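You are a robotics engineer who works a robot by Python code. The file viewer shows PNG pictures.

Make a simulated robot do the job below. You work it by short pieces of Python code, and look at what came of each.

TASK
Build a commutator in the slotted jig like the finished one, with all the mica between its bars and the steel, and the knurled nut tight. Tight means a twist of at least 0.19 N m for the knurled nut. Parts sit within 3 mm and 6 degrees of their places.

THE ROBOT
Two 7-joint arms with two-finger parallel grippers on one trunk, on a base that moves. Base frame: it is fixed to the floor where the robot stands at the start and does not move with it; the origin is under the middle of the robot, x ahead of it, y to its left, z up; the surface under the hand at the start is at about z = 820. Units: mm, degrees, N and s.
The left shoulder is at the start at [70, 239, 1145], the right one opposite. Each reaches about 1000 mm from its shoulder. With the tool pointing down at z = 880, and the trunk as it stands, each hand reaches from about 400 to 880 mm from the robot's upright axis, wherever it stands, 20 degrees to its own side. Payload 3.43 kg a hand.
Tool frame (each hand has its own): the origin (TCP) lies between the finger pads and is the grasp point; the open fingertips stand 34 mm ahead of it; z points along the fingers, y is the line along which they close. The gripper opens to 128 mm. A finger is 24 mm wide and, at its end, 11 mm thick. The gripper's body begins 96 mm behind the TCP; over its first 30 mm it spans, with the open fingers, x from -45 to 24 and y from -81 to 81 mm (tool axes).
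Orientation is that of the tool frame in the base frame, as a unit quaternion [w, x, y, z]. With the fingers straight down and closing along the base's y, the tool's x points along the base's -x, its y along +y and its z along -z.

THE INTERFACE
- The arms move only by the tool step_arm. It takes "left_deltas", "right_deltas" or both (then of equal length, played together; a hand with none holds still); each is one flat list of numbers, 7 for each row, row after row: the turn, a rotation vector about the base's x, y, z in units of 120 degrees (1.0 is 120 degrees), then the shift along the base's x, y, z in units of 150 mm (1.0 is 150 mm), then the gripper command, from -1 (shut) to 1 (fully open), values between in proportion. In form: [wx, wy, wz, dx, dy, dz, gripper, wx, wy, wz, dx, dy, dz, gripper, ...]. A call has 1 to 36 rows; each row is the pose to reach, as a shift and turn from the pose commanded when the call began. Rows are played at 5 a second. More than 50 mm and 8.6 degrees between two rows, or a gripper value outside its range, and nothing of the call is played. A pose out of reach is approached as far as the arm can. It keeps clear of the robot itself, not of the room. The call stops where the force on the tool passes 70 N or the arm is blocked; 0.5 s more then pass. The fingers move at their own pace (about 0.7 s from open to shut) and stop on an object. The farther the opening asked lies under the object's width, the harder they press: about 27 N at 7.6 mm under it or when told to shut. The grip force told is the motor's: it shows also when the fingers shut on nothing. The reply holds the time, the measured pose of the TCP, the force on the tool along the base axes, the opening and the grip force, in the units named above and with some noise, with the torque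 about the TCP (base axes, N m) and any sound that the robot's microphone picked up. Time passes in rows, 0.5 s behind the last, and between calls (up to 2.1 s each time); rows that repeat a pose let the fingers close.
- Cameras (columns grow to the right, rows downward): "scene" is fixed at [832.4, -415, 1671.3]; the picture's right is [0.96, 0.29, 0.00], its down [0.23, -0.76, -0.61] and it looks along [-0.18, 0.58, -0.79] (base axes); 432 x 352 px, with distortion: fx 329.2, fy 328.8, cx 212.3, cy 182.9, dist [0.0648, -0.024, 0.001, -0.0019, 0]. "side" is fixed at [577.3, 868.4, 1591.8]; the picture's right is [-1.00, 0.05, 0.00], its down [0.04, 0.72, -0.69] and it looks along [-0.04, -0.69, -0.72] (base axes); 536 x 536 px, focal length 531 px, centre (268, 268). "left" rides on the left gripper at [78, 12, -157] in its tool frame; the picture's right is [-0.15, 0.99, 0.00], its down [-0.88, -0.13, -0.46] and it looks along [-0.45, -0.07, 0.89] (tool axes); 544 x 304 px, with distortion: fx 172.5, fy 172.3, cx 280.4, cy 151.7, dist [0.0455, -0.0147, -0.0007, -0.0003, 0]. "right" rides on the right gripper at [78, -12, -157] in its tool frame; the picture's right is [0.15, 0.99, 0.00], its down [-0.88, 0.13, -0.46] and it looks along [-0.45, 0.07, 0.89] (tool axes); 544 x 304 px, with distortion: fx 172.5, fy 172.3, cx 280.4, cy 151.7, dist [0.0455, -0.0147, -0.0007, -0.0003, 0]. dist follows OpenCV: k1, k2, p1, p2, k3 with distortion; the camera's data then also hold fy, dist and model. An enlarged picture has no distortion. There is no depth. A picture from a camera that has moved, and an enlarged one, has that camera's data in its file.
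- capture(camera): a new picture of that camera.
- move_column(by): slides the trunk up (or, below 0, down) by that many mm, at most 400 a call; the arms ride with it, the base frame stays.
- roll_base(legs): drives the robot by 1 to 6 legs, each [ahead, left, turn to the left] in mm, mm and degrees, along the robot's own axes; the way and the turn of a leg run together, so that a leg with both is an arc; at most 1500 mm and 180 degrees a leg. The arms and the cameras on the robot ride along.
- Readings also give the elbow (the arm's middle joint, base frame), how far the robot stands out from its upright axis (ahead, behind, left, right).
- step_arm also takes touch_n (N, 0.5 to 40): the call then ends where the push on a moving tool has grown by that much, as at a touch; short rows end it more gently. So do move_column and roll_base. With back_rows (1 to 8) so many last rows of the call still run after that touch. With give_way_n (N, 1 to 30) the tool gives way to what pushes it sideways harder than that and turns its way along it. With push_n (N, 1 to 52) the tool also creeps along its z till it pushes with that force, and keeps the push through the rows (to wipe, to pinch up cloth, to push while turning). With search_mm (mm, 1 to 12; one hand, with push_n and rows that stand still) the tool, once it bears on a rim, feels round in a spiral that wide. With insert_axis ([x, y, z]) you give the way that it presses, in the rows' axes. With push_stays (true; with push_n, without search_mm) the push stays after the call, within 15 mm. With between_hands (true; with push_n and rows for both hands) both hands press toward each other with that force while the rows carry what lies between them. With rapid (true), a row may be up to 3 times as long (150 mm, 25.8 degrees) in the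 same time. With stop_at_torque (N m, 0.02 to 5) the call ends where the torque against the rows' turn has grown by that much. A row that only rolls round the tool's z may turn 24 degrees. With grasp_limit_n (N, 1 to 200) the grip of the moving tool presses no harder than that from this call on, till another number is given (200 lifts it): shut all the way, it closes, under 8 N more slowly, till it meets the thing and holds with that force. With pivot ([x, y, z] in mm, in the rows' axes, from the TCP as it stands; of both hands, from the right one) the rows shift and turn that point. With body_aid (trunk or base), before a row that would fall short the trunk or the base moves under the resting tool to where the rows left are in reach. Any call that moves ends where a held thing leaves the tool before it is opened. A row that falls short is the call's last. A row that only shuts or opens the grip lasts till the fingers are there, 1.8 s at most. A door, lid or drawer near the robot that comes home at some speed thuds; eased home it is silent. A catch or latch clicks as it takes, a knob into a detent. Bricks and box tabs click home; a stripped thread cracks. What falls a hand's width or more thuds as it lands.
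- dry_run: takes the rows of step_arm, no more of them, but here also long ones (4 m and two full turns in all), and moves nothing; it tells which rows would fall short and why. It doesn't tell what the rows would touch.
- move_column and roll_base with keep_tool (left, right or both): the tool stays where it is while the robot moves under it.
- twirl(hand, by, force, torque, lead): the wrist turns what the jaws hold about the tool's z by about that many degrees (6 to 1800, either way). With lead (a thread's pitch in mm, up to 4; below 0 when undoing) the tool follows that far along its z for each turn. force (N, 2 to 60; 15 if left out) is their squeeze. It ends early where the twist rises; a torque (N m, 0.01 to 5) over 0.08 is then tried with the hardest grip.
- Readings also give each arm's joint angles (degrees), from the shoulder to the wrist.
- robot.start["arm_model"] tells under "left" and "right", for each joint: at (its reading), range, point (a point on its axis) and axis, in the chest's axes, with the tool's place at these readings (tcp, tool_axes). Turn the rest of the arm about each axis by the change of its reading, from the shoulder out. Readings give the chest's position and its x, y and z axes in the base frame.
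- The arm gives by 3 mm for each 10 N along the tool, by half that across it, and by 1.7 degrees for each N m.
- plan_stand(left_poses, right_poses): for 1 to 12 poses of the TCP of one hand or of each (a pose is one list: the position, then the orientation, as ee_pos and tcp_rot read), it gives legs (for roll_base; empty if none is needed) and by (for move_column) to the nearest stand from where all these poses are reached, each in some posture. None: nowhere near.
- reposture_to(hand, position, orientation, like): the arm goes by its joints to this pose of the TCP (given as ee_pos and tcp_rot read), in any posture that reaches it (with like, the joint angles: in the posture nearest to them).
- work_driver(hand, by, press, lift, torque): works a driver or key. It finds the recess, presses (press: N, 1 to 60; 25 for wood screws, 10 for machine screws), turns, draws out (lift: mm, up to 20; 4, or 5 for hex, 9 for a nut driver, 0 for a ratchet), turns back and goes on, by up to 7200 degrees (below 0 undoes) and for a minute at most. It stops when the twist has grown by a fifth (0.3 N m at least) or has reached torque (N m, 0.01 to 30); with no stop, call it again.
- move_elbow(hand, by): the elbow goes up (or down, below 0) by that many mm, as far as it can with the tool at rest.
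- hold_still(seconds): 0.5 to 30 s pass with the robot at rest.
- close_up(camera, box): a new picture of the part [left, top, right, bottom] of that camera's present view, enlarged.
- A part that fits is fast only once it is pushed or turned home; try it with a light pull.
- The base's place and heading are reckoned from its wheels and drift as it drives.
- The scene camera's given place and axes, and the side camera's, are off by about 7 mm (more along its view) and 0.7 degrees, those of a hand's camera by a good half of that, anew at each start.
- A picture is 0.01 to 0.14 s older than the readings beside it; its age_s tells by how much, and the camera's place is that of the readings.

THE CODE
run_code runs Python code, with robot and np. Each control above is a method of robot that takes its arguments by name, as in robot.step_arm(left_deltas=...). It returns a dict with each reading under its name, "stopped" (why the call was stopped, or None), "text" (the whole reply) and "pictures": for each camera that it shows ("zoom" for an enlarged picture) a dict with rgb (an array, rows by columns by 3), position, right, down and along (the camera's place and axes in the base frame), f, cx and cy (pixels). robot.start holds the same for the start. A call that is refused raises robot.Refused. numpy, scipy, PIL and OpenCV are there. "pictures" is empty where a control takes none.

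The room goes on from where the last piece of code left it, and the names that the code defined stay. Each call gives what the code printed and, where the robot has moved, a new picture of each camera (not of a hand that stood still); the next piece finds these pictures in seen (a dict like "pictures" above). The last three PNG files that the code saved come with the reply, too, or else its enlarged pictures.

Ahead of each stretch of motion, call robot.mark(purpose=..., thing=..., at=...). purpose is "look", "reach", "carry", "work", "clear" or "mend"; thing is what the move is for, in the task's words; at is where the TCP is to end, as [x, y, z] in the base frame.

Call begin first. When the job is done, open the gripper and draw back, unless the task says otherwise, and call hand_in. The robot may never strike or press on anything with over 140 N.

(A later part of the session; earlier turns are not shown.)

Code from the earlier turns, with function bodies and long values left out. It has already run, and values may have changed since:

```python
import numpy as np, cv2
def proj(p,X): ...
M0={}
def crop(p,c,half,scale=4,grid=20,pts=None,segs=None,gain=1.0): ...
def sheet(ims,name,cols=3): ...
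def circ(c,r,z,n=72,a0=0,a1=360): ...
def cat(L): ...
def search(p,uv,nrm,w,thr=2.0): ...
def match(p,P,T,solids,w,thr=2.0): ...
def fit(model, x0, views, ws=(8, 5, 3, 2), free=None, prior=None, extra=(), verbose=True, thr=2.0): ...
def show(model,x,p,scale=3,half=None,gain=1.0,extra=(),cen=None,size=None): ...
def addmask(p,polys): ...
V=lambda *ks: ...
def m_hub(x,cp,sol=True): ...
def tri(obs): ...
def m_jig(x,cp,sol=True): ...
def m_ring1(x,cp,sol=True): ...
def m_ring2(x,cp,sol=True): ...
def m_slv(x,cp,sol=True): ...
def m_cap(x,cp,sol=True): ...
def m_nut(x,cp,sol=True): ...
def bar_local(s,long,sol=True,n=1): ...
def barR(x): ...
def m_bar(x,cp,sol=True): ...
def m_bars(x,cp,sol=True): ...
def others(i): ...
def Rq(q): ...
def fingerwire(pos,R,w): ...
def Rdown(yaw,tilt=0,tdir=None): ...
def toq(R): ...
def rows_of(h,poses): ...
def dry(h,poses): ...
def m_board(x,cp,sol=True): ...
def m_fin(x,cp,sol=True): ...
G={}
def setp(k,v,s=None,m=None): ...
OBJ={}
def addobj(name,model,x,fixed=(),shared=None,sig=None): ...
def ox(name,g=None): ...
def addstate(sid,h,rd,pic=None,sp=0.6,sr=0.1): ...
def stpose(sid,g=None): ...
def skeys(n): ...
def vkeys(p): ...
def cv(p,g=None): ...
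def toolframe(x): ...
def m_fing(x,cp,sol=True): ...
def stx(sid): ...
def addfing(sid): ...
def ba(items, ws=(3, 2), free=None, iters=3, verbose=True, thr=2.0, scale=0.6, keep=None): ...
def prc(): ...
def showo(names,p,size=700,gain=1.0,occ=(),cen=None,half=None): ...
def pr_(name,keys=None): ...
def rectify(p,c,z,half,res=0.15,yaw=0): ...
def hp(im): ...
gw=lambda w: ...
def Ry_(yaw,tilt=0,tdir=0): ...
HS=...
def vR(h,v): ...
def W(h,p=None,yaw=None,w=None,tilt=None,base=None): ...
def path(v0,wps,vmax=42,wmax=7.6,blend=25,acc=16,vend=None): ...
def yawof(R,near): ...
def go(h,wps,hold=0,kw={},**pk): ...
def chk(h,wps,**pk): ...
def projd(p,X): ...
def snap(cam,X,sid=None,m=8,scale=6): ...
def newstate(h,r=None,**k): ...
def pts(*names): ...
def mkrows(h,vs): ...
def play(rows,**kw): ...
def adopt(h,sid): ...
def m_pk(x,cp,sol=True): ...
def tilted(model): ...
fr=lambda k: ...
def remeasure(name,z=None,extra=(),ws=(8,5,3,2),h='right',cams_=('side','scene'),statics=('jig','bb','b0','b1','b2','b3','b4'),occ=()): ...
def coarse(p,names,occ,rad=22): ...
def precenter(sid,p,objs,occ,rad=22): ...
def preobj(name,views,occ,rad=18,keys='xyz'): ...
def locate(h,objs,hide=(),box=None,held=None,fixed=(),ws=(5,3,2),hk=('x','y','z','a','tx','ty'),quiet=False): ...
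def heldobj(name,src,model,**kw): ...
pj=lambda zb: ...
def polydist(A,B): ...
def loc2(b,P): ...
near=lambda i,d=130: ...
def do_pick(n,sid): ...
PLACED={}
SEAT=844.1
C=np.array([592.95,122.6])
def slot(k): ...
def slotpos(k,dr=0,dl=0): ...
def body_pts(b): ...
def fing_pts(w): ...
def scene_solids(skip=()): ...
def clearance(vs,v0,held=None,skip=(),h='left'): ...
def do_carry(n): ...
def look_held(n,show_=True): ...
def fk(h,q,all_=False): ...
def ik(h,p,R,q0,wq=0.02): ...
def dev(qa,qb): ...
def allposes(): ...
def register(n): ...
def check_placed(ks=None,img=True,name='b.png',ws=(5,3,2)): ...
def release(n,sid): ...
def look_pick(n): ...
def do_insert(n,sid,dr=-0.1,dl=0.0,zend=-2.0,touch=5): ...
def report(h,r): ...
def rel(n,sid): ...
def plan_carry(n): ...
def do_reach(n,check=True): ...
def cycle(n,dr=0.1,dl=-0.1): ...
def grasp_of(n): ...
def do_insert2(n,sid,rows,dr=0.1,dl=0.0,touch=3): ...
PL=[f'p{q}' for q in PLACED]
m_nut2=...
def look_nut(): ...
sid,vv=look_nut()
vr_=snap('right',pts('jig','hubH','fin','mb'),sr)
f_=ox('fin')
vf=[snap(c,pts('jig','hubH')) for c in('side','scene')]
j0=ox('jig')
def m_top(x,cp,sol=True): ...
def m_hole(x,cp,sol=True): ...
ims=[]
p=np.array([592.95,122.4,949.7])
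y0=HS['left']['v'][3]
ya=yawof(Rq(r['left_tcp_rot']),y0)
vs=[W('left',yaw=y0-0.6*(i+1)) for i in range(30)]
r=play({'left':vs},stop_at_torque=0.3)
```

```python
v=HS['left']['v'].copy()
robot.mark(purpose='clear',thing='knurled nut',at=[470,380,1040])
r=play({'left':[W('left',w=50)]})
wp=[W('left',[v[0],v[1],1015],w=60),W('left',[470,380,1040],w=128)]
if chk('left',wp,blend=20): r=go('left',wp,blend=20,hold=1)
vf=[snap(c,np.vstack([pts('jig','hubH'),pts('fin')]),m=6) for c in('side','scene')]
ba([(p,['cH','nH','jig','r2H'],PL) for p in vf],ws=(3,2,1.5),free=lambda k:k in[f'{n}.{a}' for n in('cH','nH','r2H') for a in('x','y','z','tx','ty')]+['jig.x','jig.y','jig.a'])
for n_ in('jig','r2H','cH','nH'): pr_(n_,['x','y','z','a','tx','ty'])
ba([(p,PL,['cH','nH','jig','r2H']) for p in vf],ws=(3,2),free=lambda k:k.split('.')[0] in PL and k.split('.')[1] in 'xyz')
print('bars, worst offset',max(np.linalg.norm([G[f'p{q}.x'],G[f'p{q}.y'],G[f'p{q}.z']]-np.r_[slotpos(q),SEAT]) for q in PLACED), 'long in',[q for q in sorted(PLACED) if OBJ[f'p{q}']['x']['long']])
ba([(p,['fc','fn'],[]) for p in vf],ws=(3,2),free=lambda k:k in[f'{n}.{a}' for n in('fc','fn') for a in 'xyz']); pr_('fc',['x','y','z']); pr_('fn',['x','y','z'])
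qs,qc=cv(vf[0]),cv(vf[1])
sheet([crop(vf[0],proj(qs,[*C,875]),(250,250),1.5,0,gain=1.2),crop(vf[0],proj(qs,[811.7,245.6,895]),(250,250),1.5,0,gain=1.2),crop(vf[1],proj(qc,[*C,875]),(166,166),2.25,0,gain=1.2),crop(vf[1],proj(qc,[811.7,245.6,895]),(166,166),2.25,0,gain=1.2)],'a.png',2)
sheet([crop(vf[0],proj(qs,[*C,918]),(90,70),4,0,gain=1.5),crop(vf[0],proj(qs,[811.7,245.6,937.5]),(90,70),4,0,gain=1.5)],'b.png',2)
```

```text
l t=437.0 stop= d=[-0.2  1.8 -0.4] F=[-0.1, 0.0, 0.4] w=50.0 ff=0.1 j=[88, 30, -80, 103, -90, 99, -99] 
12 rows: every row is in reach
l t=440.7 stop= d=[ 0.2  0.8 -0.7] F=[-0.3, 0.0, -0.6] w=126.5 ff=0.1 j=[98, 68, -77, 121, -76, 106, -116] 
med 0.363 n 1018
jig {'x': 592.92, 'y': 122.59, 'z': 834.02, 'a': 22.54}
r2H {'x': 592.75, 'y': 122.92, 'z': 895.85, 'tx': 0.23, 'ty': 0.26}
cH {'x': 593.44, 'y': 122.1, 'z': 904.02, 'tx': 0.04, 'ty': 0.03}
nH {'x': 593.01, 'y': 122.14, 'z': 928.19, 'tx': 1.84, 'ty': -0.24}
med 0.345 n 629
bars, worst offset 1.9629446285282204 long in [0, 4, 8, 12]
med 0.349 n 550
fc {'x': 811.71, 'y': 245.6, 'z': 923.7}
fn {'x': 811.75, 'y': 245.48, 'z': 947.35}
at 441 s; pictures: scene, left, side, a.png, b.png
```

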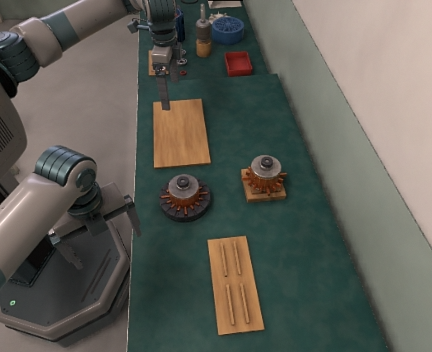

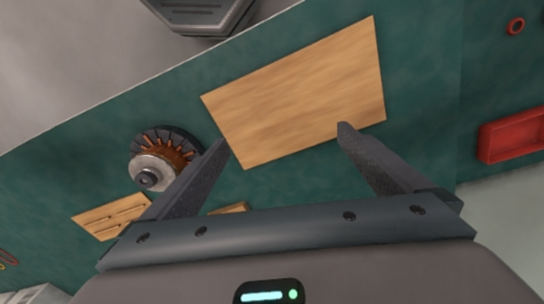

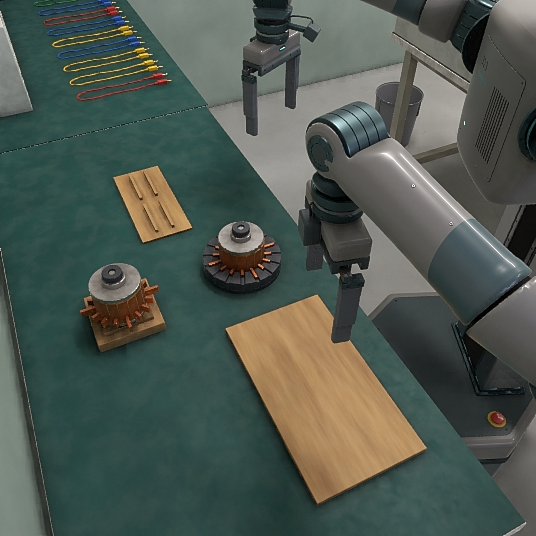

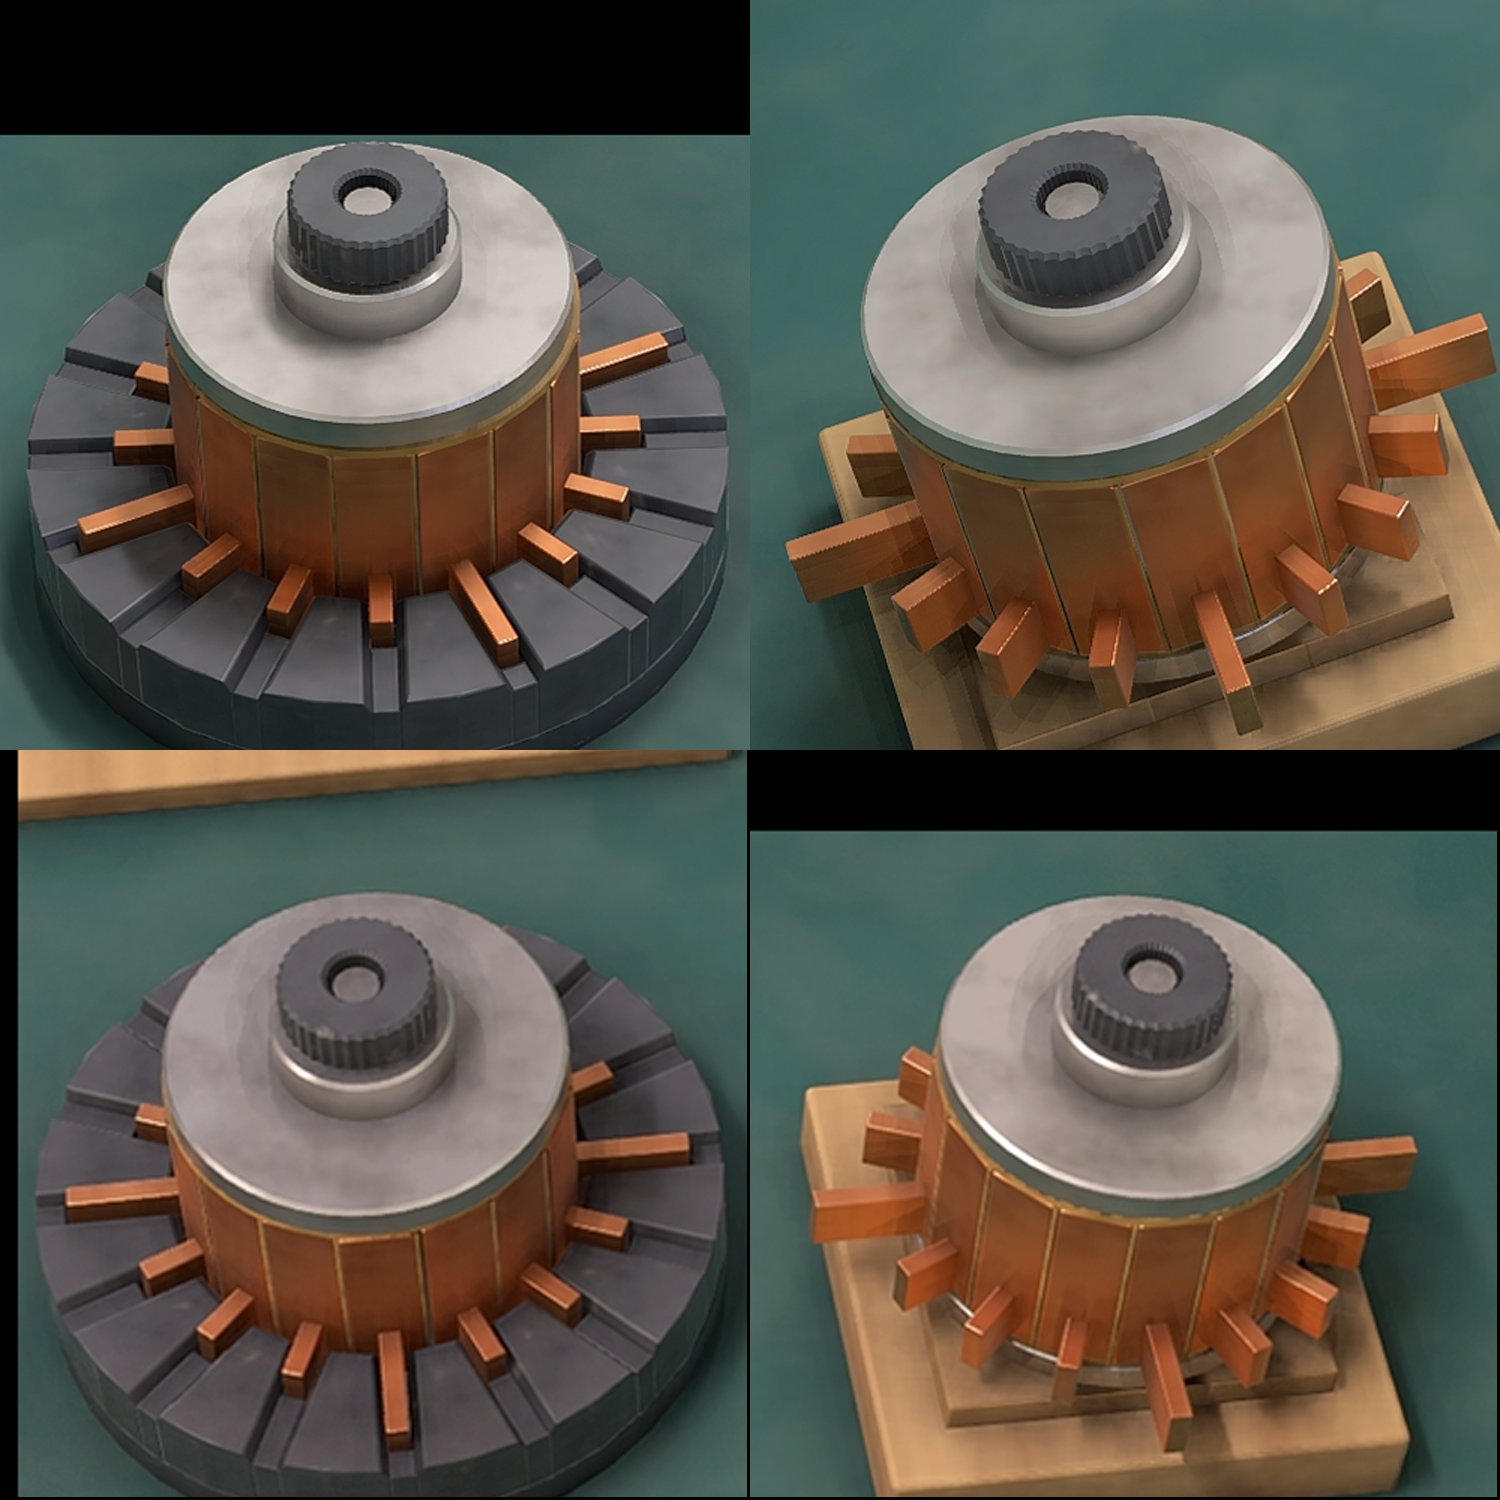

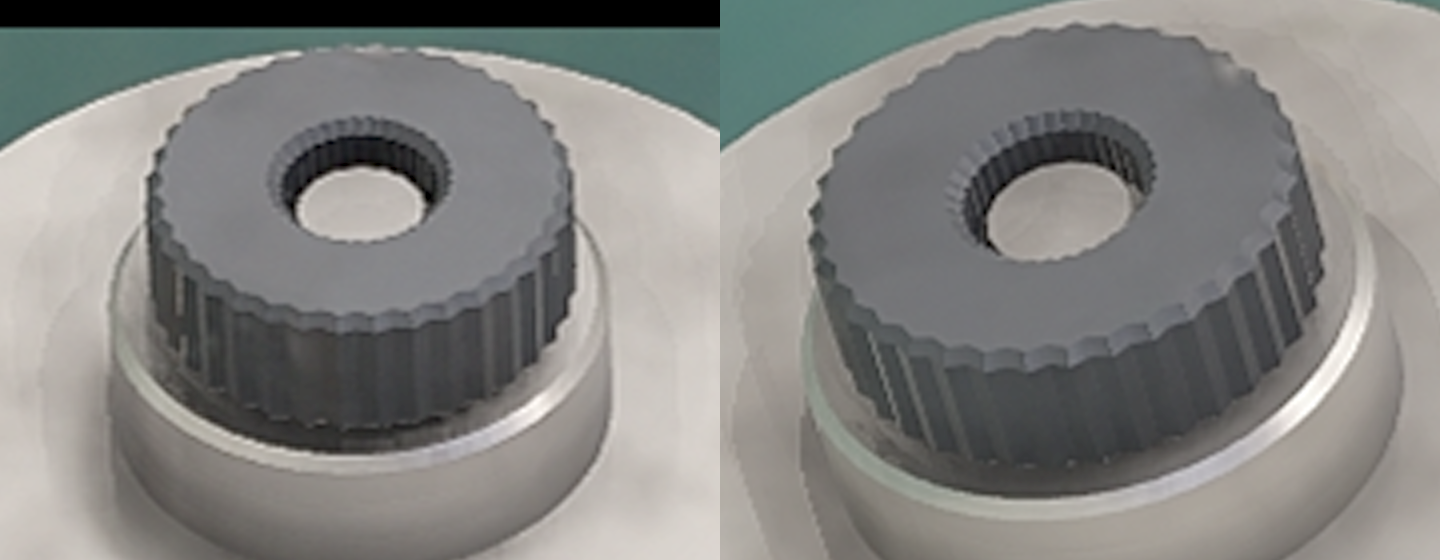

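Request:
hand_in()

```text
Handed in.
```

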